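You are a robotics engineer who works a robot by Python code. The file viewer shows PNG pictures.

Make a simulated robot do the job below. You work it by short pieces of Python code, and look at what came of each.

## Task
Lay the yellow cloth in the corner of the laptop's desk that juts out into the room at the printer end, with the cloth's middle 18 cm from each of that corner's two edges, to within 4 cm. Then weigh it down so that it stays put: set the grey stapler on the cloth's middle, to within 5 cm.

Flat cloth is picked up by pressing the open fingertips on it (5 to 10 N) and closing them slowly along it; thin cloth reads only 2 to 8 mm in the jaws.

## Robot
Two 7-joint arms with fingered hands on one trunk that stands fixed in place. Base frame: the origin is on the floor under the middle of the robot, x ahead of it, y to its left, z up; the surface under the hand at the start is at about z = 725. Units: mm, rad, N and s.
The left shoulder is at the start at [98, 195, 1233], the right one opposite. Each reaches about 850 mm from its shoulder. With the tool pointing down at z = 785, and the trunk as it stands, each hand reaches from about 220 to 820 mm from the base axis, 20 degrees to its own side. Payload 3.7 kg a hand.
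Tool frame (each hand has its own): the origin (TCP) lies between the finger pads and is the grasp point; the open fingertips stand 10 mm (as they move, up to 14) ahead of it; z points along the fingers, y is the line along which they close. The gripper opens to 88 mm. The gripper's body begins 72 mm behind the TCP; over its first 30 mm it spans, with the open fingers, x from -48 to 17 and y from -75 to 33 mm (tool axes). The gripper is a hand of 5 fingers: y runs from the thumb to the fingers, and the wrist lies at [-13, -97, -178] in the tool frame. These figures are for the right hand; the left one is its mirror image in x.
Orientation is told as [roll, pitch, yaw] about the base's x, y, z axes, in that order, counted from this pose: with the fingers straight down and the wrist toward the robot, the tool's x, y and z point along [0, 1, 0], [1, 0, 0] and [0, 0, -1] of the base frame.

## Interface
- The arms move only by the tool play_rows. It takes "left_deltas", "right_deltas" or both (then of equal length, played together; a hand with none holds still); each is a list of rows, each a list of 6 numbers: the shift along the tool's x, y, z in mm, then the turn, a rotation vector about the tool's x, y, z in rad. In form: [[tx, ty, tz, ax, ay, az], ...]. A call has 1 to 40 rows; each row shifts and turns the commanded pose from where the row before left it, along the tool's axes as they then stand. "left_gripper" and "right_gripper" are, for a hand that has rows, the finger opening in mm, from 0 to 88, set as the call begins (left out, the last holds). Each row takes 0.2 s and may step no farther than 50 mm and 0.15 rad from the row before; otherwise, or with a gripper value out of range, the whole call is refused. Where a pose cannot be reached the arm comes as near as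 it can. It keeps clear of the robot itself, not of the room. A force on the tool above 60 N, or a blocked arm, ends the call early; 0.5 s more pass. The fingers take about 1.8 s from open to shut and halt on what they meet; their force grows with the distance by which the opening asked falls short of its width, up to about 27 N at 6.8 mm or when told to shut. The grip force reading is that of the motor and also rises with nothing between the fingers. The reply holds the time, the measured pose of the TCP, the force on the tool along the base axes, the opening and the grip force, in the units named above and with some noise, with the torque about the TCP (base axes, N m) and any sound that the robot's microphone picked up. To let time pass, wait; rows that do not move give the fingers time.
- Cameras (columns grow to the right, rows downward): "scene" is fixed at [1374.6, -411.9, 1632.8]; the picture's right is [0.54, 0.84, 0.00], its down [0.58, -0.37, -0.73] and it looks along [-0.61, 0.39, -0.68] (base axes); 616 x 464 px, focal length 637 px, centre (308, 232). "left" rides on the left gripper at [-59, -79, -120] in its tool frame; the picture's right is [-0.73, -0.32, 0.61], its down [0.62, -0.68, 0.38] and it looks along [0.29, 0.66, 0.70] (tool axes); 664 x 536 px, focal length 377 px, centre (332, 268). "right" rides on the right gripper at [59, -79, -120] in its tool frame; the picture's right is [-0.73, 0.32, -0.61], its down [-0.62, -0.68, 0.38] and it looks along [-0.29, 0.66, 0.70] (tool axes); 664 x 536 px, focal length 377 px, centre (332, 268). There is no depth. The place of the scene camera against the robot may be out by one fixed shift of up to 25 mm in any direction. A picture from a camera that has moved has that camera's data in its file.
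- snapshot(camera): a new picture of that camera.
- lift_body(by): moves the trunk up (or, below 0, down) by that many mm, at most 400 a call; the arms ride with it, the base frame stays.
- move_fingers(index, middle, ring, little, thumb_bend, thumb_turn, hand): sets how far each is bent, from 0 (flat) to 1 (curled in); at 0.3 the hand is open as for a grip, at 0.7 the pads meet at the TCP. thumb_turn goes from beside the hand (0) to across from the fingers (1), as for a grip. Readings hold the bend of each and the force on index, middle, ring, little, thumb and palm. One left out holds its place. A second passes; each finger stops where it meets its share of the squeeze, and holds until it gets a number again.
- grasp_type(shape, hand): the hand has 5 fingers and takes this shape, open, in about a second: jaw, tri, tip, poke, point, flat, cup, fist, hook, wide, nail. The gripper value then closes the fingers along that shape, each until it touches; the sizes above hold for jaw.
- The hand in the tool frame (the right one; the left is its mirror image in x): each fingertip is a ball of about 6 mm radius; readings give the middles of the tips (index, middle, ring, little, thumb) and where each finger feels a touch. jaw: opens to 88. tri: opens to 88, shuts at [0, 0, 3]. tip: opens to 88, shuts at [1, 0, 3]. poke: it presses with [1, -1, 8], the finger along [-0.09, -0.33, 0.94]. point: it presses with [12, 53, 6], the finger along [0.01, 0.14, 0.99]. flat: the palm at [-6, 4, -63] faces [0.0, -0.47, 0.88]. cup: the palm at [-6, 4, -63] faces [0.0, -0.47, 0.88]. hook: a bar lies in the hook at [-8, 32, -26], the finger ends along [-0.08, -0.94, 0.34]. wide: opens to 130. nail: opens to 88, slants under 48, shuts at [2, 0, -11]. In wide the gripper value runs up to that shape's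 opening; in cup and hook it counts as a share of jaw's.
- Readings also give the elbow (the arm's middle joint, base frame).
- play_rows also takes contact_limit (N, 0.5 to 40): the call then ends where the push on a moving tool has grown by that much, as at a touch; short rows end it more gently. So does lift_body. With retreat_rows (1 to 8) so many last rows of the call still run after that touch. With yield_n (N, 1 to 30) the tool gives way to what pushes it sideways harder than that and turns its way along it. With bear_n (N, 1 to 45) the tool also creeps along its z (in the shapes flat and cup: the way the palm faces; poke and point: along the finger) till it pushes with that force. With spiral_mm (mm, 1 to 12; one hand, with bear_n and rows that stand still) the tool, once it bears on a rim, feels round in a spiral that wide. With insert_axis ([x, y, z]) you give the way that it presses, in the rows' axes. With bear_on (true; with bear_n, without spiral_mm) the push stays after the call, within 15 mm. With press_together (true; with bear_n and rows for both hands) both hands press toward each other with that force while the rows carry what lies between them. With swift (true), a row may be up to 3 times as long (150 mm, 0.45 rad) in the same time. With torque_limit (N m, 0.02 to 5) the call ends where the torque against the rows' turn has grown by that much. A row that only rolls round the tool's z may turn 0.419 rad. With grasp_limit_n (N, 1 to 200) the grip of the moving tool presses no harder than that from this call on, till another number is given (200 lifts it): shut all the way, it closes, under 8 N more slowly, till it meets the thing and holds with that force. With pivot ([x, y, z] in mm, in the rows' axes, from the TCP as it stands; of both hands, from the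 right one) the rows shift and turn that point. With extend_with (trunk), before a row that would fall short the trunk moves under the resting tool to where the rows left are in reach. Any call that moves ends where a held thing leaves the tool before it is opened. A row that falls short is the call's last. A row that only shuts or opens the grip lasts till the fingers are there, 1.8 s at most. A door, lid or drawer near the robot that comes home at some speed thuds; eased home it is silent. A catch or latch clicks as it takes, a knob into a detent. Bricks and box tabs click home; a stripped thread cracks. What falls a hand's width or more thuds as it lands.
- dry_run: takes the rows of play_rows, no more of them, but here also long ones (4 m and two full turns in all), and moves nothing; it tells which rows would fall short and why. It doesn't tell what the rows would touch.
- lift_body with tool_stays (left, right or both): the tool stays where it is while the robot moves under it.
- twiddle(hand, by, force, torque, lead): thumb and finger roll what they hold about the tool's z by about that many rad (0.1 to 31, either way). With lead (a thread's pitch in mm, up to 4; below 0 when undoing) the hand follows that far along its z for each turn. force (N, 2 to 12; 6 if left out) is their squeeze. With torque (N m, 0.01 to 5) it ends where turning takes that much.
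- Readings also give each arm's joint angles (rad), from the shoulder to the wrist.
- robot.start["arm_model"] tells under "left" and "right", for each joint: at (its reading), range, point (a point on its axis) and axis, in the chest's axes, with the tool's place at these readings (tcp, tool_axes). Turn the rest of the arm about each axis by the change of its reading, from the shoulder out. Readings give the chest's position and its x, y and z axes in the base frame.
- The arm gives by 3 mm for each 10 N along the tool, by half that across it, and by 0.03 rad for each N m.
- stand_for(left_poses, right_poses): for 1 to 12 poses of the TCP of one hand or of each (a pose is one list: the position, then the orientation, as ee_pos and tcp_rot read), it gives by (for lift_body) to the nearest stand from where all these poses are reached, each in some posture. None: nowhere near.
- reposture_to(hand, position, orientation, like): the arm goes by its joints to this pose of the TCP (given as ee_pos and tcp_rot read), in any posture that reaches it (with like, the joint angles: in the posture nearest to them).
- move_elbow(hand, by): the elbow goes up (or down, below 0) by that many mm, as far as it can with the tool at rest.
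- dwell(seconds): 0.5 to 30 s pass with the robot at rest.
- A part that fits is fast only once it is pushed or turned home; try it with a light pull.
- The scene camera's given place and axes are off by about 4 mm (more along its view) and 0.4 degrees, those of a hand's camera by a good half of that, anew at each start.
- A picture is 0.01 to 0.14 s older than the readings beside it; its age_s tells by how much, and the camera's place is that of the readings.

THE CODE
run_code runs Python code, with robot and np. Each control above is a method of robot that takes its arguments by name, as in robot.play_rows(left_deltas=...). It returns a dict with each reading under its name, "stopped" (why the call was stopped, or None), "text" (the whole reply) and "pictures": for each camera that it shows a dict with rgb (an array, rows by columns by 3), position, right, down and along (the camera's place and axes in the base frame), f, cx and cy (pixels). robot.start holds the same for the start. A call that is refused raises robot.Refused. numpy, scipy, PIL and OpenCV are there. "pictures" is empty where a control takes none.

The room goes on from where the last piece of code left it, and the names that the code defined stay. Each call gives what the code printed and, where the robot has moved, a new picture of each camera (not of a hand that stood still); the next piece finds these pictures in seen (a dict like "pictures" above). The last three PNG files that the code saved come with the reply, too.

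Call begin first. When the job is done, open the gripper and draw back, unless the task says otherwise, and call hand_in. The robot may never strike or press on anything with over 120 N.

Request:
begin()

```text
The code runs in /workdir/runs/start0.
time_s: 0.0
left_ee_pos: [442.0, 261.3, 986.9]
left_tcp_rot: [0.001, 0.001, 0.001]
left_ft_force: [-0.3, -0.3, 0.5]
left_moment: [0.0, -0.01, 0.0]
left_opening: 88.0
left_grip_force: 0.0
left_shape: jaw
left_bend: [0.3, 0.3, 0.3, 0.3, 0.3, 0.97]
left_finger forces: [0.0, 0.0, 0.0, 0.1, 0.0, 0.0]
left_fingertips: [[-4.6, 49.1, 2.6], [9.0, 50.6, 2.5], [23.2, 50.1, 0.2], [36.6, 48.6, -15.8], [-0.2, -50.0, 0.6]]
left_joint angles: [0.225, 0.461, 0.14, 2.473, 0.482, -1.855, 0.286]
left_elbow: [146.4, 344.0, 938.7]
right_ee_pos: [592.6, -90.6, 981.2]
right_tcp_rot: [-0.002, 0.001, -0.001]
right_ft_force: [0.5, -0.3, 0.6]
right_moment: [0.0, 0.03, -0.02]
right_opening: 87.5
right_grip_force: 0.0
right_shape: jaw
right_bend: [0.3, 0.3, 0.3, 0.3, 0.3, 0.97]
right_finger forces: [0.1, 0.0, 0.1, 0.0, 0.1, 0.0]
right_fingertips: [[5.2, 49.4, 2.5], [-9.2, 50.0, 2.9], [-22.4, 49.9, 0.4], [-35.9, 48.4, -16.3], [-0.1, -50.2, 1.2]]
right_joint angles: [1.309, 0.661, -1.272, 1.929, -2.473, 1.463, -1.955]
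right_elbow: [357.9, -377.2, 1126.8]
trunk travel left (down, up): [-252.0, 164.0]
chest position: [78.5, 0.2, 1235.3]
chest axes: [[0.9867, 0.0, -0.1623], [0.0, 1.0, 0.0], [0.1623, 0.0, 0.9867]]
at 0 s; pictures: scene, right, left
```

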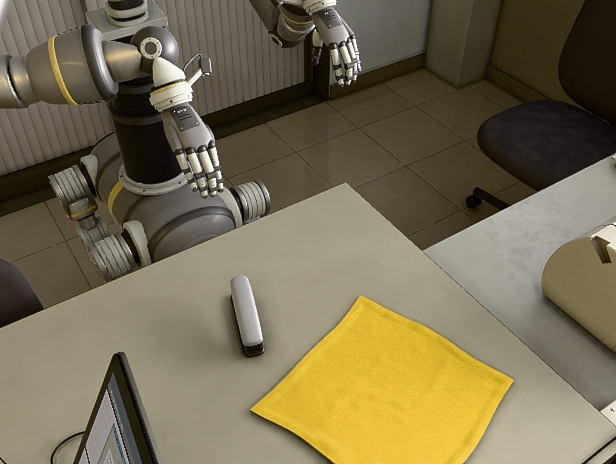

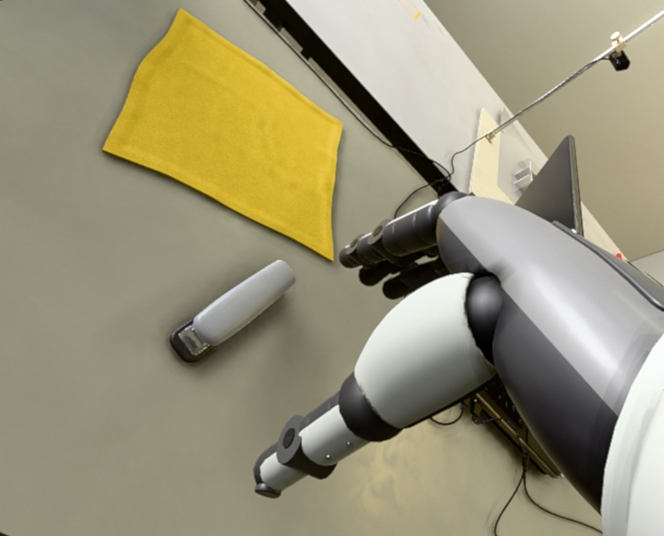

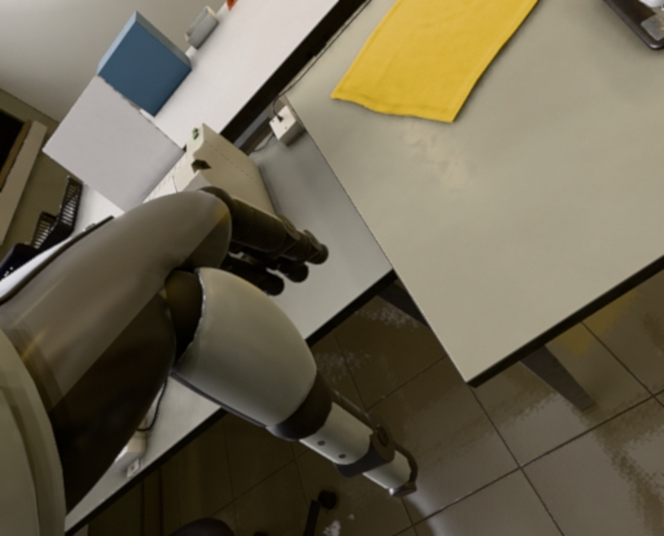

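```python
import numpy as np, cv2
from PIL import Image
S=robot.start
print([k for k in S.keys()])
P=S['pictures']
for k,v in P.items():
    print(k,{a:(np.round(b,3).tolist() if a!='rgb' else b.shape) for a,b in v.items()})
def ray(c,u,v):
    d=np.array(c['along'])+np.array(c['right'])*(u-c['cx'])/c['f']+np.array(c['down'])*(v-c['cy'])/c['f']
    return np.array(c['position'],float),d/np.linalg.norm(d)
def bp(c,u,v,z=725):
    o,d=ray(c,u,v); return o+d*(z-o[2])/d[2]
def proj(c,p):
    q=np.array(p)-np.array(c['position']); z=q@np.array(c['along'])
    return np.array([c['cx']+c['f']*(q@np.array(c['right']))/z,c['cy']+c['f']*(q@np.array(c['down']))/z])
def tri(rs):
    A=np.zeros((3,3));b=np.zeros(3)
    for o,d in rs:
        M=np.eye(3)-np.outer(d,d);A+=M;b+=M@o
    p=np.linalg.solve(A,b)
    return p,[np.linalg.norm(np.cross(p-o,d)) for o,d in rs]
sc,L,R=P['scene'],P['left'],P['right']
for n,uv in dict(corner=(347,183),edgeA=(0,327),edgeB=(616,425),c1=(361,295),c2=(514,380),c3=(250,410),st1=(238,278),st2=(253,353)).items():
    print(n,bp(sc,*uv).round())
for n,uv in dict(corner=(467,382),edgeA=(664,256),edgeB=(285,96),c1=(453,122),c2=(331,97)).items():
    print('L',n,bp(L,*uv).round())
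for n,uv in dict(c1=(103,151),c2=(181,8),c3=(333,261),c4=(342,123),st1=(180,350),st2=(290,270)).items():
    print('R',n,bp(R,*uv).round())
print(tri([ray(sc,347,183),ray(L,467,382)]))
print(tri([ray(sc,361,295),ray(L,453,122),ray(R,103,151)]))
print(tri([ray(sc,514,380),ray(L,331,97),ray(R,181,8)]))
print(tri([ray(sc,250,410),ray(R,333,261)]))
for k in P: Image.fromarray(P[k]['rgb']).resize((P[k]['rgb'].shape[1]*2,P[k]['rgb'].shape[0]*2),Image.LANCZOS).save(f's_{k}.png')
print(S['arm_model'])
```

```text
['stopped', 'text', 'time_s', 'left_ee_pos', 'left_tcp_rot', 'left_ft_force', 'left_moment', 'left_opening', 'left_grip_force', 'left_shape', 'left_bend', 'left_finger forces', 'left_fingertips', 'left_joint angles', 'left_elbow', 'right_ee_pos', 'right_tcp_rot', 'right_ft_force', 'right_moment', 'right_opening', 'right_grip_force', 'right_shape', 'right_bend', 'right_finger forces', 'right_fingertips', 'right_joint angles', 'right_elbow', 'trunk travel left (down, up)', 'chest position', 'chest axes', 'pictures', 'arm_model']
scene {'position': [1374.6, -411.9, 1632.8], 'right': [0.538, 0.843, 0.0], 'down': [0.577, -0.368, -0.729], 'along': [-0.615, 0.392, -0.684], 'f': 637.4, 'cx': 308.0, 'cy': 232.0, 'age_s': 0.106, 'rgb': (464, 616, 3)}
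right {'position': [512.7, -29.0, 1100.4], 'right': [0.324, -0.725, 0.608], 'down': [-0.68, -0.625, -0.383], 'along': [0.657, -0.29, -0.696], 'f': 376.9, 'cx': 332.0, 'cy': 268.0, 'age_s': 0.084, 'rgb': (536, 664, 3)}
left {'position': [364.8, 202.4, 1106.9], 'right': [-0.322, -0.726, -0.607], 'down': [-0.681, 0.624, -0.384], 'along': [0.658, 0.29, -0.695], 'f': 376.9, 'cx': 332.0, 'cy': 268.0, 'age_s': 0.089, 'rgb': (536, 664, 3)}
corner [469. 270. 725.]
edgeA [ 471. -492.  725.]
edgeB [1193.  278.  725.]
c1 [758.  99. 725.]
c2 [1048.  204.  725.]
c3 [ 860. -194.  725.]
st1 [595. -76. 725.]
st2 [ 766. -137.  725.]
L corner [490. 283. 725.]
L edgeA [489.  87. 725.]
L edgeB [1231.  285.  725.]
L c1 [786. 107. 725.]
L c2 [1076.  209.  725.]
R c1 [779. 108. 725.]
R c2 [1067.  211.  725.]
R c3 [ 879. -182.  725.]
R c4 [1167.  -77.  725.]
R st1 [652. -78. 725.]
R st2 [ 816. -133.  725.]
(array([481.35830527, 271.96734603, 736.77893019]), [np.float64(9.45286500580806), np.float64(9.452865005808018)])
(array([768.93632371, 102.4683857 , 736.8574366 ]), [np.float64(9.698991065571121), np.float64(8.429663819158103), np.float64(1.7816952615944295)])
(array([1051.66495295,  204.1073593 ,  734.99703258]), [np.float64(5.724743156036608), np.float64(5.157542850263175), np.float64(0.6113241615259024)])
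(array([ 868.29443738, -187.56019899,  732.48812627]), [np.float64(9.40668396932614), np.float64(9.406683969326098)])
{'left': {'at': [0.22567, 0.46094, 0.13998, 2.47313, 0.48154, -1.85546, 0.28693], 'range': [[-1.15192, 2.96706], [-0.40143, 2.56563], [-2.56563, 2.56563], [0.03491, 2.51327], [-2.86234, 2.86234], [-2.00713, 2.00713], [-3.00197, 3.00197]], 'point': [[20.0, 125.0, 0.0], [20.0, 195.0, 0.0], [40.0, 239.4, -87.1], [115.2, 346.8, -282.0], [183.9, 331.3, -207.1], [274.2, 274.6, -27.5], [314.0, 274.6, -65.5]], 'axis': [[0.0, -1.0, 0.0], [0.9746, 0.0, 0.2238], [-0.2004, -0.4448, 0.8729], [0.2346, -0.8868, -0.3981], [-0.4323, 0.2716, -0.8598], [-0.1954, -0.9591, -0.2047], [-0.7234, 0.0, 0.6904]], 'slides': [False, False, False, False, False, False, False], 'tcp': [398.6, 262.0, -187.2], 'tool_axes': [[0.0, 1.0, 0.0], [0.9867, 0.0, 0.1623], [0.1623, 0.0, -0.9867]]}, 'right': {'at': [1.30847, 0.66183, -1.27287, 1.92946, -2.47261, 1.46311, -1.95407], 'range': [[-1.15192, 2.96706], [-0.40143, 2.56563], [-2.56563, 2.56563], [0.03491, 2.51327], [-2.86234, 2.86234], [-2.00713, 2.00713], [-3.00197, 3.00197]], 'point': [[20.0, -125.0, 0.0], [20.0, -195.0, 0.0], [96.1, -256.4, -20.4], [292.9, -376.9, -64.2], [354.0, -295.6, -49.4], [424.0, -103.1, -8.7], [463.8, -103.1, -46.7]], 'axis': [[0.0, -1.0, 0.0], [-0.2594, 0.0, -0.9658], [0.7618, -0.6146, -0.2046], [0.0737, -0.2316, 0.97], [0.3353, 0.9218, 0.1946], [-0.6403, 0.3745, -0.6707], [0.7231, -0.0006, -0.6907]], 'slides': [False, False, False, False, False, False, False], 'tcp': [548.4, -90.6, -168.5], 'tool_axes': [[0.0008, 1.0, -0.0001], [0.9868, -0.0008, 0.1619], [0.1619, -0.0002, -0.9868]]}}
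at 0 s; pictures: s_scene.png, s_right.png, s_left.png
```

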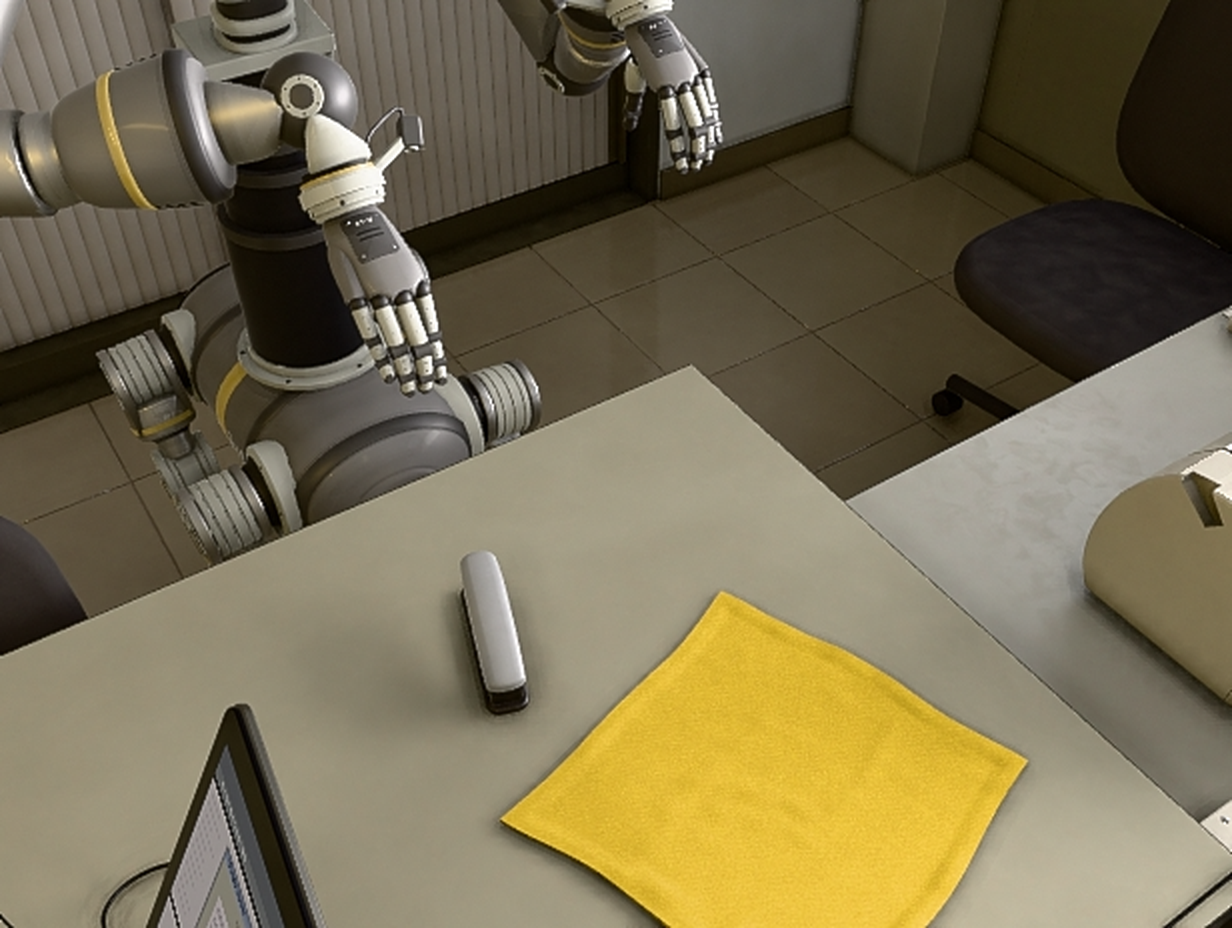

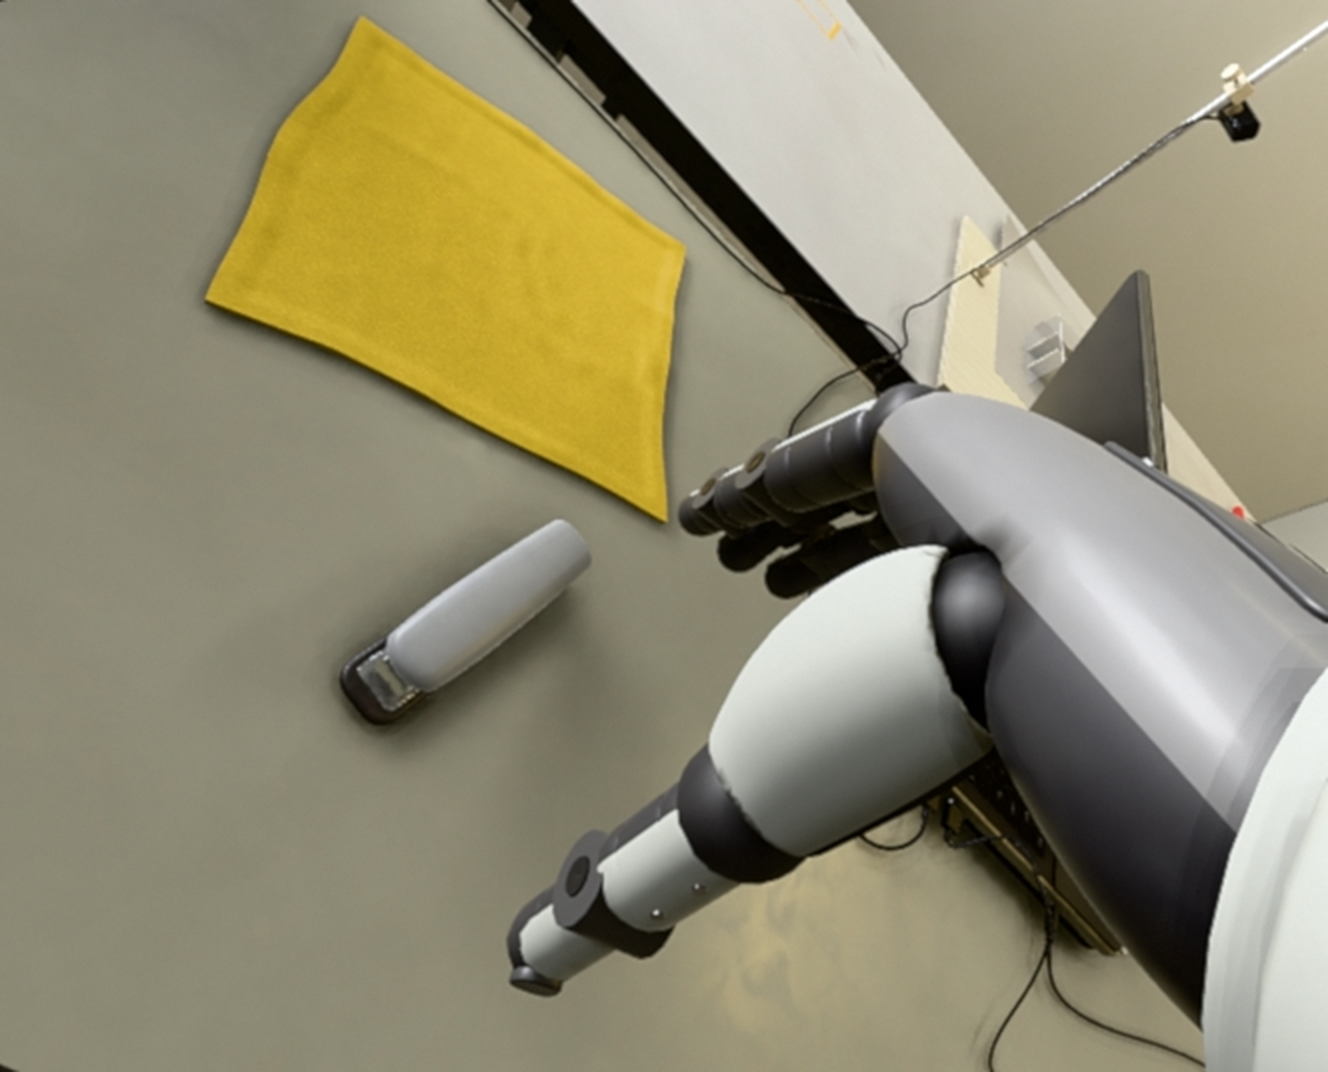

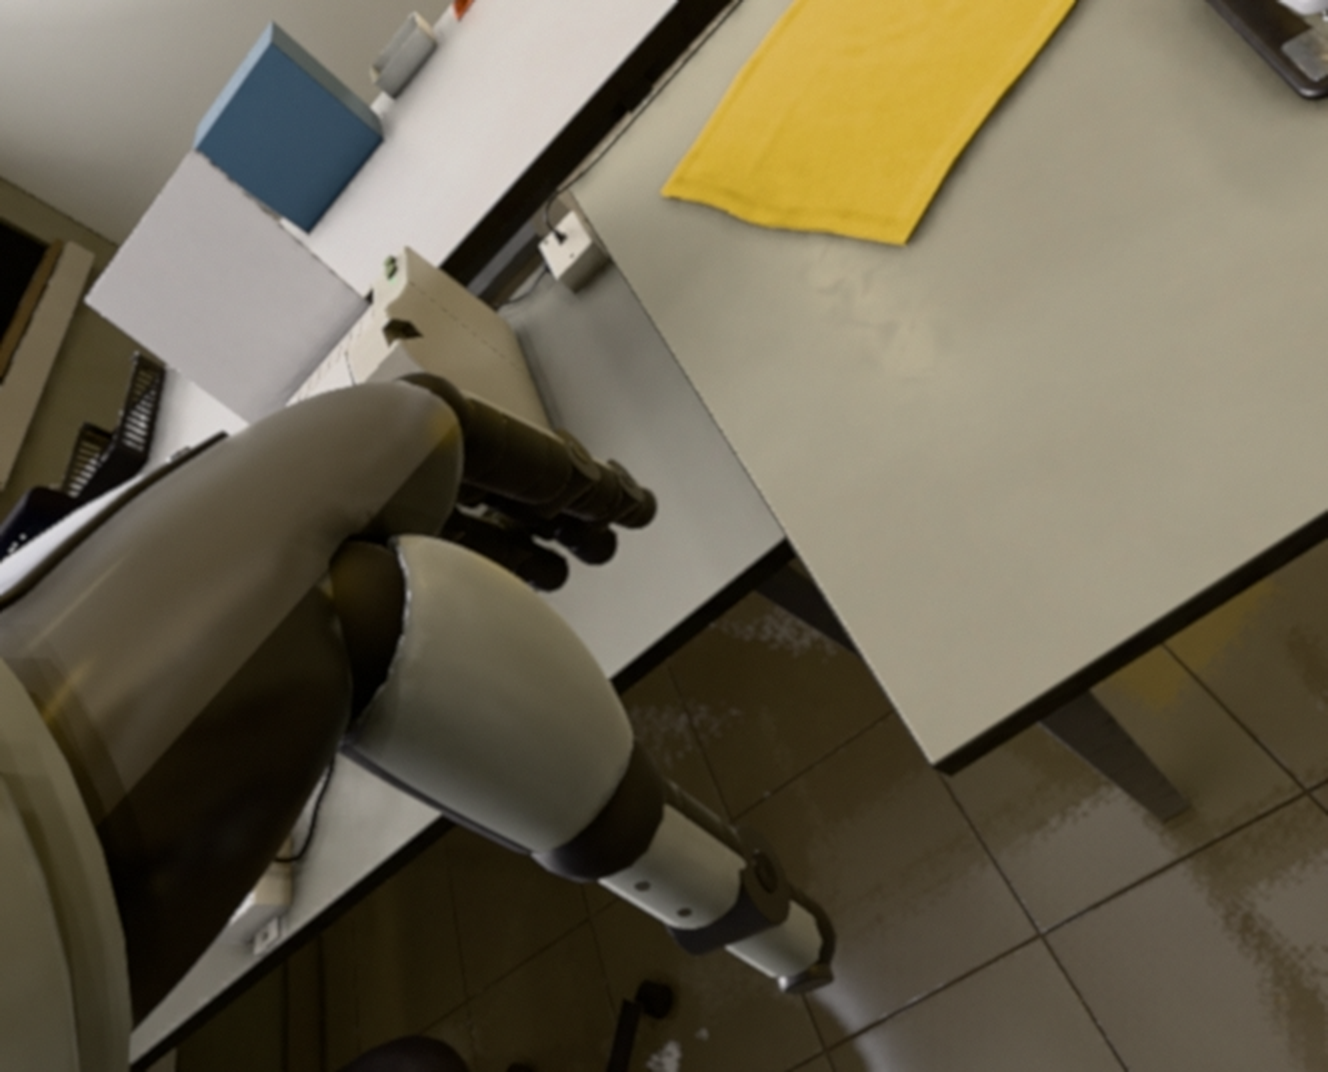

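```python
from scipy.spatial.transform import Rotation as Rot
from scipy.optimize import least_squares
R0=np.array([[0,1,0],[1,0,0],[0,0,-1]],float).T
def RM(rpy): return Rot.from_euler('xyz',rpy).as_matrix()@R0
def RPY(M): return Rot.from_matrix(M@R0.T).as_euler('xyz')
last=dict(S)
def upd(r):
    for k,v in r.items():
        if k!='pictures': last[k]=v
    return r
def pose(h): return np.array(last[h+'_ee_pos'],float),RM(last[h+'_tcp_rot'])
def rows_path(p,M,wps):
    rows=[]
    for q,N in wps:
        rows.append(list(M.T@(np.array(q)-p))+list(Rot.from_matrix(M.T@N).as_rotvec()))
        p,M=np.array(q,float),N
    return [[float(x) for x in r] for r in rows]
def interp(p,M,q,N,n):
    rv=Rot.from_matrix(M.T@N).as_rotvec()
    return [(p+(np.array(q)-p)*i/n,M@Rot.from_rotvec(rv*i/n).as_matrix()) for i in range(1,n+1)]
def nsteps(p,M,q,N,step,ast):
    return int(max(1,np.ceil(np.linalg.norm(np.array(q)-p)/step),np.ceil(Rot.from_matrix(M.T@N).magnitude()/ast)))
def rows_to(h,q,rpy=None,step=25,ast=0.1,n=None):
    p,M=pose(h); N=M if rpy is None else RM(rpy)
    n=n or nsteps(p,M,q,N,step,ast)
    return rows_path(p,M,interp(p,M,q,N,n))
def show(r,hs=('left','right')):
    print('stopped:',r.get('stopped'),'t',r.get('time_s'))
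    for h in hs:
        if h+'_ee_pos' in r:
            print(h,r[h+'_ee_pos'],r[h+'_tcp_rot'],'F',r[h+'_ft_force'],'M',r.get(h+'_moment'),'open',r[h+'_opening'],'gf',r[h+'_grip_force'],'ff',r.get(h+'_finger forces'),'q',r.get(h+'_joint angles'),'el',r.get(h+'_elbow'))
def go(h,q,rpy=None,step=25,ast=0.1,**kw):
    r=upd(robot.play_rows(**{h+'_deltas':rows_to(h,q,rpy,step,ast)},**kw)); show(r,(h,)); return r
def big(c,name,box=None,s=2):
    im=Image.fromarray(c['rgb'])
    if box: im=im.crop(box)
    im.resize((im.width*s,im.height*s),Image.LANCZOS).save(name)
sc2=dict(sc); sc2['position']=np.array(sc['position'])+np.array([20,10,0])
print('laptop top',tri([ray(sc2,121,353),ray(R,570,136)]))
print('stapler top near',tri([ray(sc2,239,277),ray(R,201,337)]))
print('stapler top far',tri([ray(sc2,252,343),ray(R,289,268)]))
print(robot.dry_run(right_deltas=rows_to('right',[720,-100,900],[0,0,1.27]))['text'])
for pl,pr in [([835,80,735,0,0,0],[905,-125,735,0,0,0]),([835,80,735,0,-0.3,0],[905,-125,735,0,-0.3,0]),([560,215,735,0,0,0],[560,-5,735,0,0,0])]:
    print(robot.stand_for(left_poses=[pl],right_poses=[pr])['text'])
```

```text
laptop top (array([ 948.65000678, -299.08659974, 1039.43277964]), [np.float64(56.11851625839093), np.float64(56.118516258390926)])
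stapler top near (array([654.14034023, -80.1068865 , 771.60963837]), [np.float64(0.009845719284991597), np.float64(0.009845719285082306)])
stapler top far (array([ 789.46827227, -124.73066925,  757.51119305]), [np.float64(3.292504920722645), np.float64(3.2925049207225454)])
right hand would fall short: row 8, 9, 10, 11, 12, 13 (row 8: joint 7 at its end (1 is at the shoulder); short by 4.0 mm and 0.035 rad; another posture of the arm reaches the last pose; with extend_with the robot looks for a place from which the rows are in reach)
right fingertips at the last pose, as now bent (base frame): [[730.0, -52.0, 898.0], [743.0, -55.0, 897.0], [757.0, -59.0, 900.0], [769.0, -65.0, 916.0], [705.0, -148.0, 899.0]]
by: None
by: None
by: 0.0
at 0 s; pictures: scene
```

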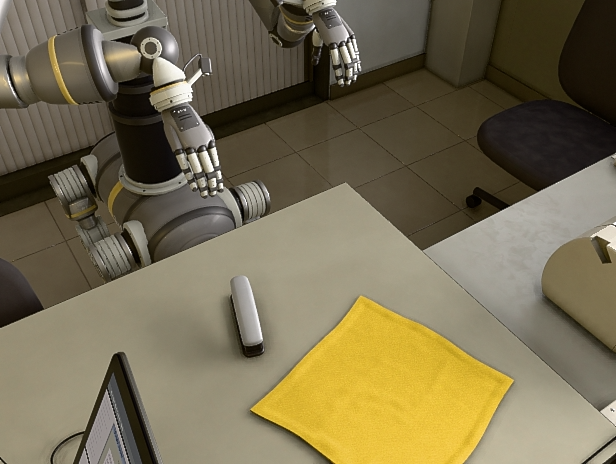

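```python
AM=S['arm_model']
def fk(h,q,cp=None,ca=None,links=False):
    m=AM[h]; cp=np.array(last['chest position'] if cp is None else cp); C=np.array(last['chest axes'] if ca is None else ca).T
    Rr=np.eye(3);t=np.zeros(3);pts=[]
    for i in range(7):
        a=np.array(m['axis'][i]);a=a/np.linalg.norm(a);p=np.array(m['point'][i])
        pts.append(cp+C@(Rr@p+t))
        Q=Rot.from_rotvec(a*(q[i]-m['at'][i])).as_matrix()
        t=t+Rr@(p-Q@p);Rr=Rr@Q
    p=cp+C@(Rr@np.array(m['tcp'])+t);M=C@Rr@np.array(m['tool_axes']).T
    return (p,M,np.array(pts)) if links else (p,M)
for h in ('left','right'):
    p,M,pts=fk(h,last[h+'_joint angles'],links=True);print(p.round(),RPY(M).round(3),pts.round())
for h,pts in (('left',[(800,95),(820,85),(840,70),(850,20),(870,-30)]),('right',[(720,-100),(850,20),(870,-30),(880,-80),(900,-130)])):
    for (x,y) in pts:
        out=[]
        for rpy in ([0,0,0],[0,0,0.35],[0,0,-0.35],[0,-0.2,0],[0,-0.4,0],[0,-0.6,0],[0,0,1.27 if h=='right' else -1.27]):
            r=robot.stand_for(**{h+'_poses':[[x,y,735]+rpy]})
            out.append(r.get('by'))
        print(h,x,y,out)
```

```text
[441. 262. 986.] [ 0.     0.    -0.001] [[  98.  125. 1232.]
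 [  98.  195. 1232.]
 [ 104.  240. 1143.]
 [ 146.  347.  938.]
 [ 226.  332. 1001.]
 [ 345.  275. 1163.]
 [ 378.  275. 1120.]]
[593. -90. 981.] [ 0.    -0.001  0.   ] [[  98. -125. 1232.]
 [  98. -195. 1232.]
 [ 170. -256. 1200.]
 [ 357. -376. 1125.]
 [ 420. -295. 1129.]
 [ 496. -103. 1158.]
 [ 529. -103. 1114.]]
left 800 95 [-100.0, -100.0, -100.0, -100.0, -100.0, -100.0, None]
left 820 85 [-100.0, -100.0, -100.0, -100.0, -100.0, -100.0, None]
left 840 70 [None, None, None, -100.0, -100.0, -100.0, None]
left 850 20 [None, None, None, None, -100.0, -100.0, None]
left 870 -30 [None, None, None, None, None, None, None]
right 720 -100 [-100.0, -100.0, -100.0, -100.0, -100.0, -100.0, -200.0]
right 850 20 [-200.0, -200.0, -200.0, -200.0, -200.0, -200.0, -200.0]
right 870 -30 [-200.0, -200.0, -200.0, -200.0, -200.0, -200.0, -200.0]
right 880 -80 [-200.0, -200.0, -200.0, -200.0, -200.0, -200.0, None]
right 900 -130 [-200.0, -200.0, -200.0, -200.0, -200.0, -200.0, None]
at 0 s; pictures: scene
```

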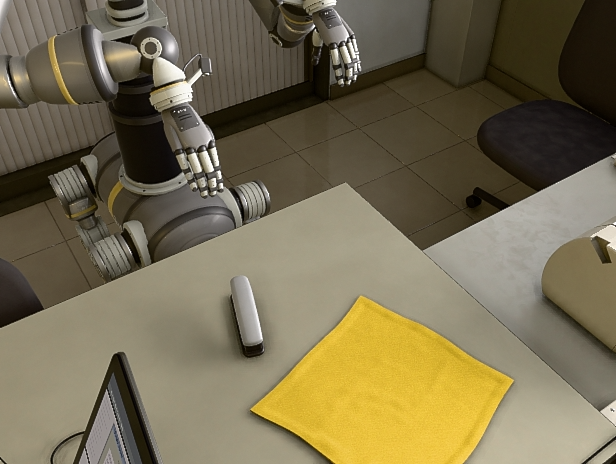

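```python
def go2(ql,rl,qr,rr,step=25,ast=0.1,dry=False,**kw):
    pl,Ml=pose('left');pr,Mr=pose('right')
    Nl=Ml if rl is None else RM(rl);Nr=Mr if rr is None else RM(rr)
    n=max(nsteps(pl,Ml,ql,Nl,step,ast),nsteps(pr,Mr,qr,Nr,step,ast))
    a=dict(left_deltas=rows_to('left',ql,rl,n=n),right_deltas=rows_to('right',qr,rr,n=n))
    if dry:
        t=robot.dry_run(**a)['text'];print(t);return t
    r=upd(robot.play_rows(**a,**kw));show(r);return r
t=go2([600,300,1060],[0,0,0],[640,-130,1060],[0,0,0],dry=True)
if 'fall short' not in t:
    go2([600,300,1060],[0,0,0],[640,-130,1060],[0,0,0])
    r=upd(robot.lift_body(by=-100));print(r['text'])
```

```text
every row is in reach
left fingertips at the last pose, as now bent (base frame): [[648.0, 295.0, 1058.0], [649.0, 309.0, 1057.0], [649.0, 323.0, 1060.0], [647.0, 336.0, 1076.0], [549.0, 300.0, 1059.0]]
right fingertips at the last pose, as now bent (base frame): [[689.0, -125.0, 1057.0], [690.0, -139.0, 1056.0], [690.0, -153.0, 1059.0], [688.0, -166.0, 1075.0], [590.0, -130.0, 1058.0]]
stopped: None t 2.1
left [597.5, 300.5, 1061.1] [0.001, 0.003, 0.001] F [0.4, 0.3, -0.5] M [0.01, -0.02, 0.03] open 88.0 gf 0.1 ff [0.0, 0.1, 0.1, 0.1, 0.0, 0.0] q [0.801, 0.578, -0.089, 1.904, 0.592, -1.794, 0.258] el [288.7, 375.5, 1024.7]
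right [637.7, -130.1, 1059.4] [-0.002, 0.002, -0.001] F [-0.2, 0.1, 0.5] M [0.0, 0.0, 0.03] open 87.5 gf 0.1 ff [0.1, 0.0, 0.0, 0.0, 0.0, 0.1] q [1.457, 0.691, -1.183, 1.794, -2.286, 1.471, -2.142] el [366.2, -385.5, 1168.6]
time_s: 3.9
left_ee_pos: [597.2, 300.6, 960.3]
left_tcp_rot: [-0.003, -0.004, 0.0]
left_ft_force: [0.2, 0.7, 0.5]
left_moment: [0.01, -0.01, -0.01]
left_opening: 88.0
left_grip_force: 0.1
left_shape: jaw
left_bend: [0.3, 0.3, 0.3, 0.3, 0.3, 0.97]
left_finger forces: [0.0, 0.0, 0.1, 0.1, 0.0, 0.0]
left_fingertips: [[-4.6, 49.1, 2.6], [9.0, 50.6, 2.5], [23.2, 50.1, 0.2], [36.6, 48.6, -15.8], [-0.2, -50.0, 0.6]]
left_joint angles: [0.895, 0.75, 0.002, 2.21, 0.761, -1.831, 0.435]
left_elbow: [310.9, 421.2, 920.5]
right_ee_pos: [638.4, -130.5, 961.7]
right_tcp_rot: [0.005, -0.005, -0.002]
right_ft_force: [0.3, 0.3, 0.0]
right_moment: [0.0, 0.02, 0.0]
right_opening: 87.5
right_grip_force: 0.0
right_shape: jaw
right_bend: [0.3, 0.3, 0.3, 0.3, 0.3, 0.97]
right_finger forces: [0.1, 0.0, 0.0, 0.0, 0.0, 0.1]
right_fingertips: [[5.2, 49.4, 2.5], [-9.2, 50.0, 2.9], [-22.4, 49.9, 0.4], [-35.9, 48.4, -16.3], [-0.1, -50.2, 1.2]]
right_joint angles: [1.698, 0.805, -1.147, 2.121, -2.283, 1.602, -1.981]
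right_elbow: [423.8, -416.2, 1060.6]
trunk travel left (down, up): [-152.0, 264.0]
chest position: [161.6, 0.0, 1138.9]
chest axes: [[0.8973, -0.0001, -0.4415], [0.0, 1.0, -0.0001], [0.4415, 0.0001, 0.8973]]
at 4 s; pictures: scene, right, left
```

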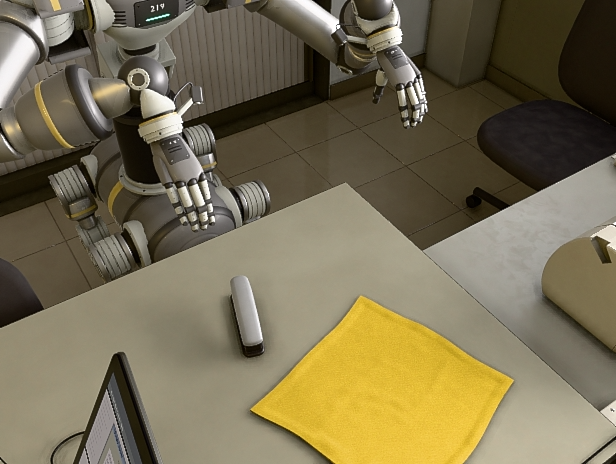

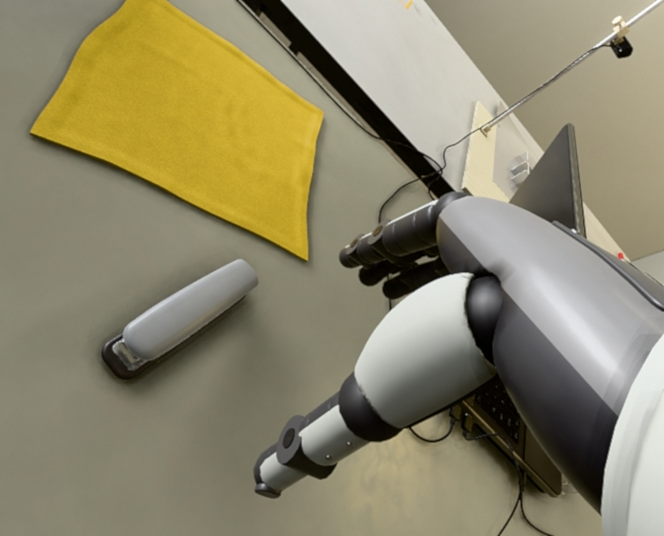

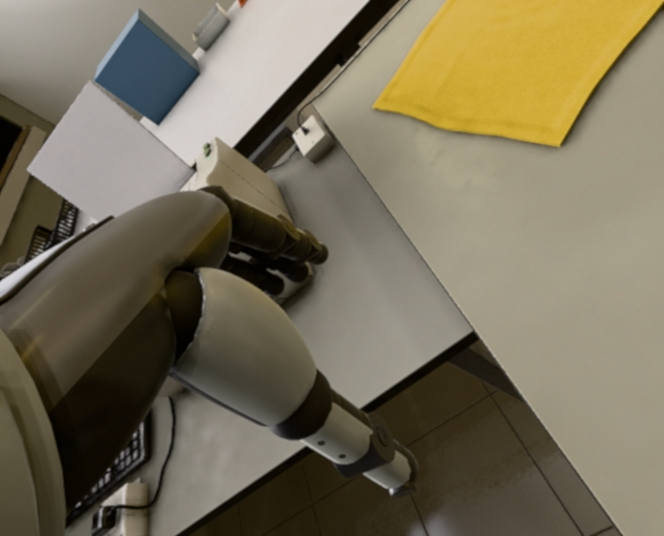

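```python
R1,L1=seen['right'],seen['left']
print('lap top a',tri([ray(R,570,136),ray(R1,570,124)]))
print('lap base near corner',bp(R,560,475,735).round(),bp(R1,558,495,735).round())
print('lap base other',bp(R,470,400,735).round(),bp(R1,452,410,735).round())
for z in (900,920,940,960): print(z,bp(sc2,121,353,z).round(), bp(R1,570,124,z).round())
print('c1',tri([ray(L,453,122),ray(R,103,151),ray(R1,30,132),ray(L1,560,147)]))
print('c2',tri([ray(L,331,97),ray(R,181,8),ray(L1,373,107)]))
print('c3',tri([ray(R,333,261),ray(R1,308,261)]))
def ik(h,p,rpy,q0,cp=None,ca=None,w=0.02):
    N=RM(rpy);rg=np.array(AM[h]['range'])
    def f(q):
        a,M=fk(h,q,cp,ca);return np.r_[(a-p),300*Rot.from_matrix(M.T@N).as_rotvec(),w*(q-q0)]
    s=least_squares(f,np.clip(q0,rg[:,0]+.06,rg[:,1]-.06),bounds=(rg[:,0]+.05,rg[:,1]-.05))
    return s.x,np.linalg.norm(s.fun[:6])
rng=np.random.default_rng(0)
def iks(h,p,rpy,n=12,**k):
    rg=np.array(AM[h]['range']);out=[]
    for i in range(n):
        q,e=ik(h,np.array(p,float),rpy,np.array(last[h+'_joint angles']) if i==0 else rng.uniform(rg[:,0],rg[:,1]),**k)
        if e<1: out.append(q);print(' ',i,q.round(2),'elbow',fk(h,q,links=True)[2][3].round())
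    return out
print('stapler');o=iks('right',[715,-100,750],[0,0,1.25])
print('place');o=iks('right',[670,104,750],[0,0,1.25])
print('cloth R');o=iks('right',[880,-110,735],[0,0,0.3])
print('cloth L');o=iks('left',[840,80,735],[0,0,0.0])
big(R1,'a.png',(60,220,300,420),4)
```

```text
lap top a (array([1270.43009645, -393.33660097,  977.88838488]), [np.float64(0.10375750307054264), np.float64(0.1037575030707383)])
lap base near corner [ 838. -756.  735.] [ 831. -745.  735.]
lap base other [ 836. -495.  735.] [ 831. -474.  735.]
900 [ 804. -335.  900.] [1807. -638.  900.]
920 [ 820. -337.  920.] [1669. -575.  920.]
940 [ 836. -339.  940.] [1532. -512.  940.]
960 [ 852. -341.  960.] [1394. -450.  960.]
c1 (array([781.58404656, 107.97664496, 725.7950491 ]), [np.float64(2.3209997062238883), np.float64(2.276234254987391), np.float64(0.8615631073464403), np.float64(0.9116756560936708)])
c2 (array([1062.77808143,  209.11581371,  730.36288947]), [np.float64(1.5097105341363815), np.float64(1.9530004768551859), np.float64(0.9283172989321699)])
c3 (array([ 893.86273366, -188.05113722,  710.02666705]), [np.float64(0.017520648130088565), np.float64(0.01752064813033946)])
stapler
  1 [ 2.13  0.38 -2.52  1.25 -0.03  0.44  1.61] elbow [ 496. -302. 1137.]
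  5 [ 1.11  0.26 -0.39  1.25 -2.17  1.41  2.19] elbow [ 399. -268.  889.]
  10 [ 1.13  0.29 -0.45  1.25  1.02 -1.37 -0.93] elbow [ 401. -277.  894.]
  11 [ 1.9   0.55 -2.02  1.25 -0.89  0.57  2.15] elbow [ 473. -346. 1079.]
place
  1 [ 1.87  0.18 -1.98  1.26 -1.43  0.47  2.89] elbow [ 506. -227. 1065.]
  3 [ 1.31  0.14 -1.04  1.26  1.02 -1.06 -0.42] elbow [ 440. -217.  922.]
  6 [ 1.21  0.07 -0.86  1.26  0.89 -1.16 -0.5 ] elbow [ 422. -197.  901.]
  7 [ 0.99 -0.28 -0.25  1.26  0.39 -1.44 -0.88] elbow [366. -94. 872.]
  8 [ 2.14 -0.04 -2.52  1.26 -0.1   0.18  2.03] elbow [ 512. -163. 1143.]
cloth R
cloth L
  0 [ 1.33  0.02 -0.53  0.8   0.16 -0.99  0.43] elbow [450. 188. 935.]
  2 [ 1.67  0.22 -1.6   0.8   0.86 -0.78  0.91] elbow [ 490.  237. 1013.]
  4 [ 1.62  0.21 -1.46  0.8   0.77 -0.82  0.85] elbow [ 485.  237. 1001.]
  5 [ 1.81  0.19 -1.97  0.8  -2.03  0.65 -2.11] elbow [ 501.  230. 1047.]
  9 [ 1.87  0.15 -2.16  0.8  -1.9   0.58 -2.05] elbow [ 506.  221. 1062.]
  10 [ 1.88  0.15 -2.17  0.8   1.25 -0.58  1.09] elbow [ 506.  220. 1063.]
at 4 s; pictures: a.png
```

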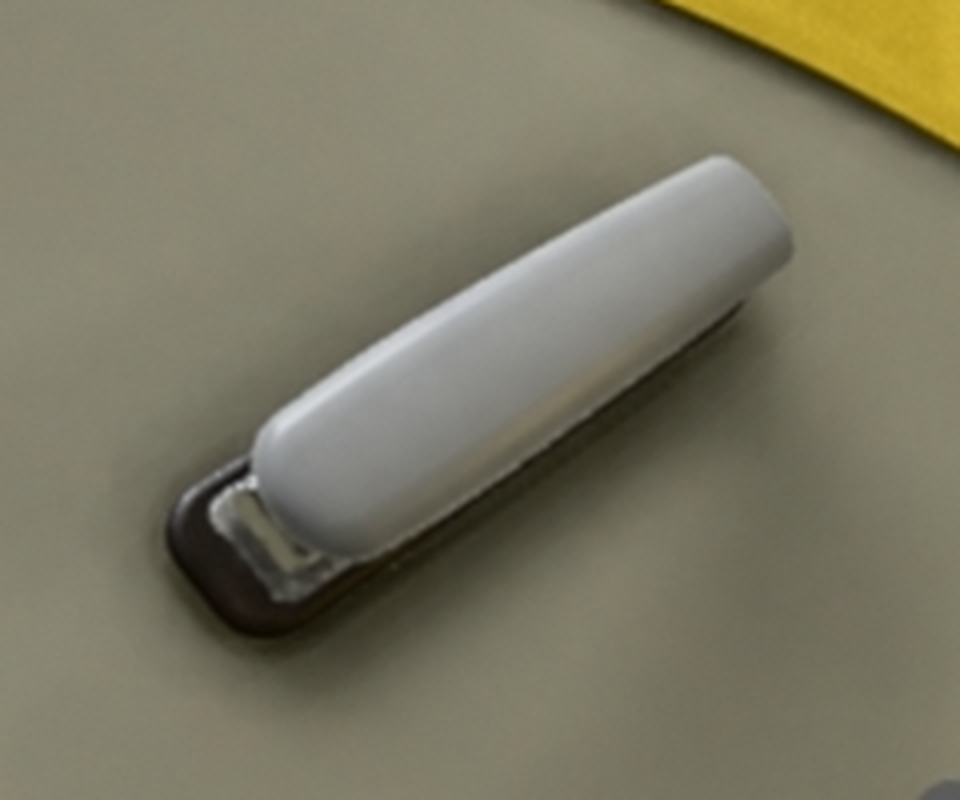

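```python
q,e=ik('right',np.array([660,-70,950.]),[0,0,1.25],np.array([1.5,0.5,-0.8,1.7,1.0,-1.5,-0.5]));print(q.round(2),e,fk('right',q,links=True)[2].round())
try:
    r=upd(robot.reposture_to(hand='right',position=[660,-70,950],orientation=[0,0,1.25],like=[float(x) for x in q]));show(r)
except robot.Refused as ex: print(ex)
```

```text
[ 1.41  0.5  -0.66  1.72  1.3  -1.55 -0.37] 5.017885940712648e-07 [[ 180. -125. 1130.]
 [ 180. -195. 1130.]
 [ 251. -243. 1079.]
 [ 438. -340.  975.]
 [ 519. -292. 1015.]
 [ 641. -166. 1128.]
 [ 652. -134. 1084.]]
stopped: None t 9.5
left [599.3, 299.9, 959.4] [-0.005, -0.003, 0.001] F [0.2, -0.6, -0.6] M [0.0, -0.04, 0.01] open 88.0 gf 0.0 ff [0.0, 0.1, 0.0, 0.0, 0.0, 0.0] q [0.897, 0.749, 0.0, 2.208, 0.761, -1.831, 0.435] el [310.4, 419.2, 920.5]
right [660.2, -69.9, 950.7] [-0.002, -0.004, 1.248] F [0.3, 0.5, -0.5] M [0.0, 0.0, -0.02] open 87.5 gf 0.0 ff [0.0, 0.0, 0.0, 0.1, 0.0, 0.0] q [1.412, 0.51, -0.663, 1.731, 1.299, -1.543, -0.365] el [440.1, -339.1, 971.6]
at 10 s; pictures: scene, right
```

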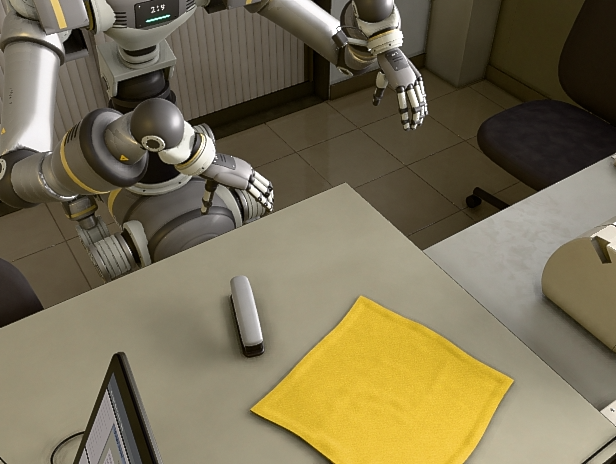

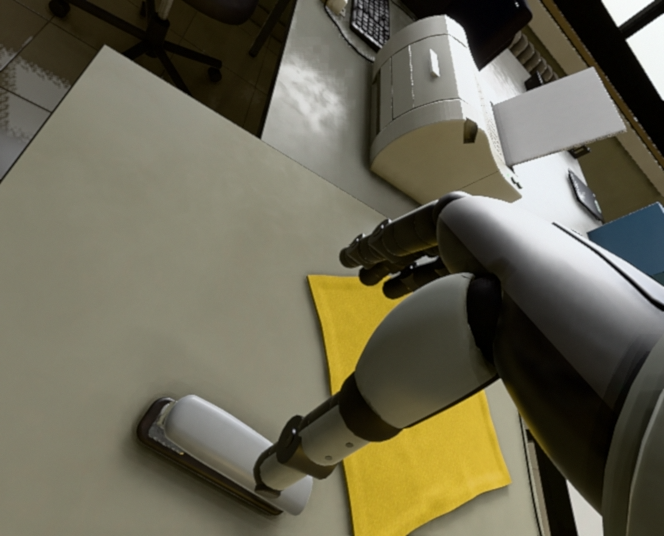

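```python
R2=seen['right']
print('corner',tri([ray(L,467,382),ray(R2,105,45)]),bp(R2,105,45), bp(R2,0,182).round(),bp(R2,388,217).round())
print('c1',tri([ray(L,453,122),ray(R,103,151),ray(R1,30,132),ray(L1,560,147),ray(R2,308,275)]))
r=go('right',[715,-170,860],[0,0,1.25])
R3=r['pictures']['right']
big(R3,'a.png',None,2)
```

```text
corner (array([490.63854485, 284.12054018, 722.09638486]), [np.float64(0.16060242366233976), np.float64(0.16060242366249208)]) [491.48774433 280.83353202 725.        ] [490.  72. 725.] [924. 284. 725.]
c1 (array([781.45323455, 108.2069012 , 726.77346428]), [np.float64(1.7020920536895259), np.float64(2.759740421609778), np.float64(1.3029156524759362), np.float64(1.2187853994579914), np.float64(2.2827521244054965)])
stopped: None t 11.2
right [716.0, -171.5, 859.4] [0.003, 0.003, 1.251] F [-0.1, -0.4, 0.4] M [-0.02, 0.03, 0.03] open 87.5 gf 0.1 ff [0.1, 0.0, 0.0, 0.1, 0.1, 0.1] q [1.326, 0.586, -0.621, 1.396, 1.351, -1.438, -0.792] el [415.5, -364.0, 959.0]
Traceback (most recent call last):
  File "code7", line 6, in <module>
    R3=r['pictures']['right']
       ~~~~~~~~~~~~~^^^^^^^^^
KeyError: 'right'
at 11 s; pictures: scene, right
```

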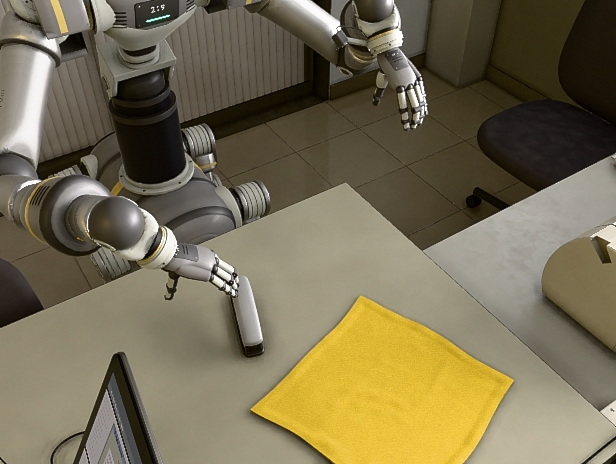

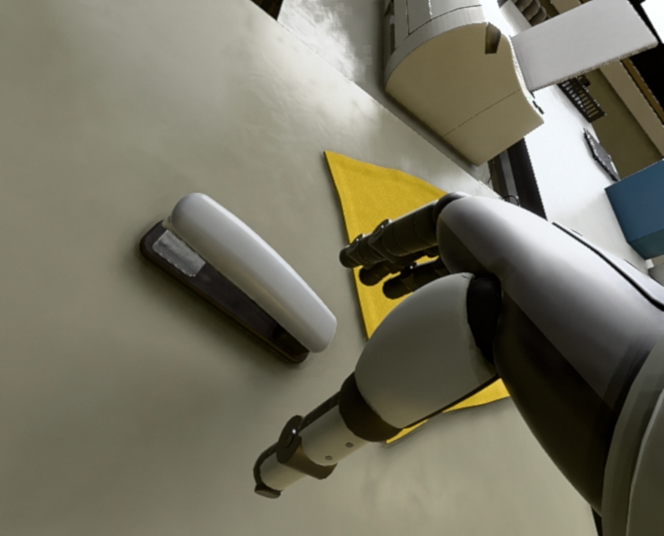

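```python
R3=seen['right']
def box_pts(c,yaw,Ln,W,z0,z1):
    u=np.array([np.cos(yaw),np.sin(yaw),0]);v=np.array([-np.sin(yaw),np.cos(yaw),0])
    return [np.array([c[0],c[1],z])+u*a*Ln/2+v*b*W/2 for z in (z0,z1) for a,b in ((-1,-1),(1,-1),(1,1),(-1,1))]
def overlay(c,polys,box,s=4,cols=((255,0,0),(0,255,0),(0,128,255),(255,0,255))):
    im=np.array(Image.fromarray(c['rgb']).crop(box).resize(((box[2]-box[0])*s,(box[3]-box[1])*s),Image.LANCZOS))
    for k,pl in enumerate(polys):
        pp=np.array([(proj(c,p)+0.5-np.array(box[:2]))*s for p in pl]).round().astype(np.int32)
        cv2.polylines(im,[pp],True,cols[k%4],1,cv2.LINE_AA)
    return im
print([bp(R3,*uv,730).round() for uv in ((138,246),(160,220),(301,364))])
print([bp(R1,*uv,730).round() for uv in ((99,348),(125,381),(246,297))])
print([bp(R2,*uv,730).round() for uv in ((134,436),(160,394),(277,517))])
B=box_pts((718,-101),-0.31,156,40,725,733);T=box_pts((722,-102),-0.31,150,34,755,775)
ims=[overlay(R3,[B[:4],T[:4],T[4:]],(120,170,360,380),3),overlay(R1,[B[:4],T[:4],T[4:]],(60,210,300,420),3),overlay(R2,[B[:4],T[:4],T[4:]],(100,326,340,536),3),overlay(sc2,[B[:4],T[:4],T[4:]],(190,260,310,365),6)]
Image.fromarray(np.vstack([np.hstack(ims[:2]),np.hstack(ims[2:])])).save('a.png')
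```

```text
[array([648., -89., 730.]), array([654., -63., 730.]), array([ 786., -134.,  730.])]
[array([657., -61., 730.]), array([646., -93., 730.]), array([ 778., -139.,  730.])]
[array([647., -93., 730.]), array([656., -60., 730.]), array([ 781., -138.,  730.])]
at 11 s; pictures: a.png
```

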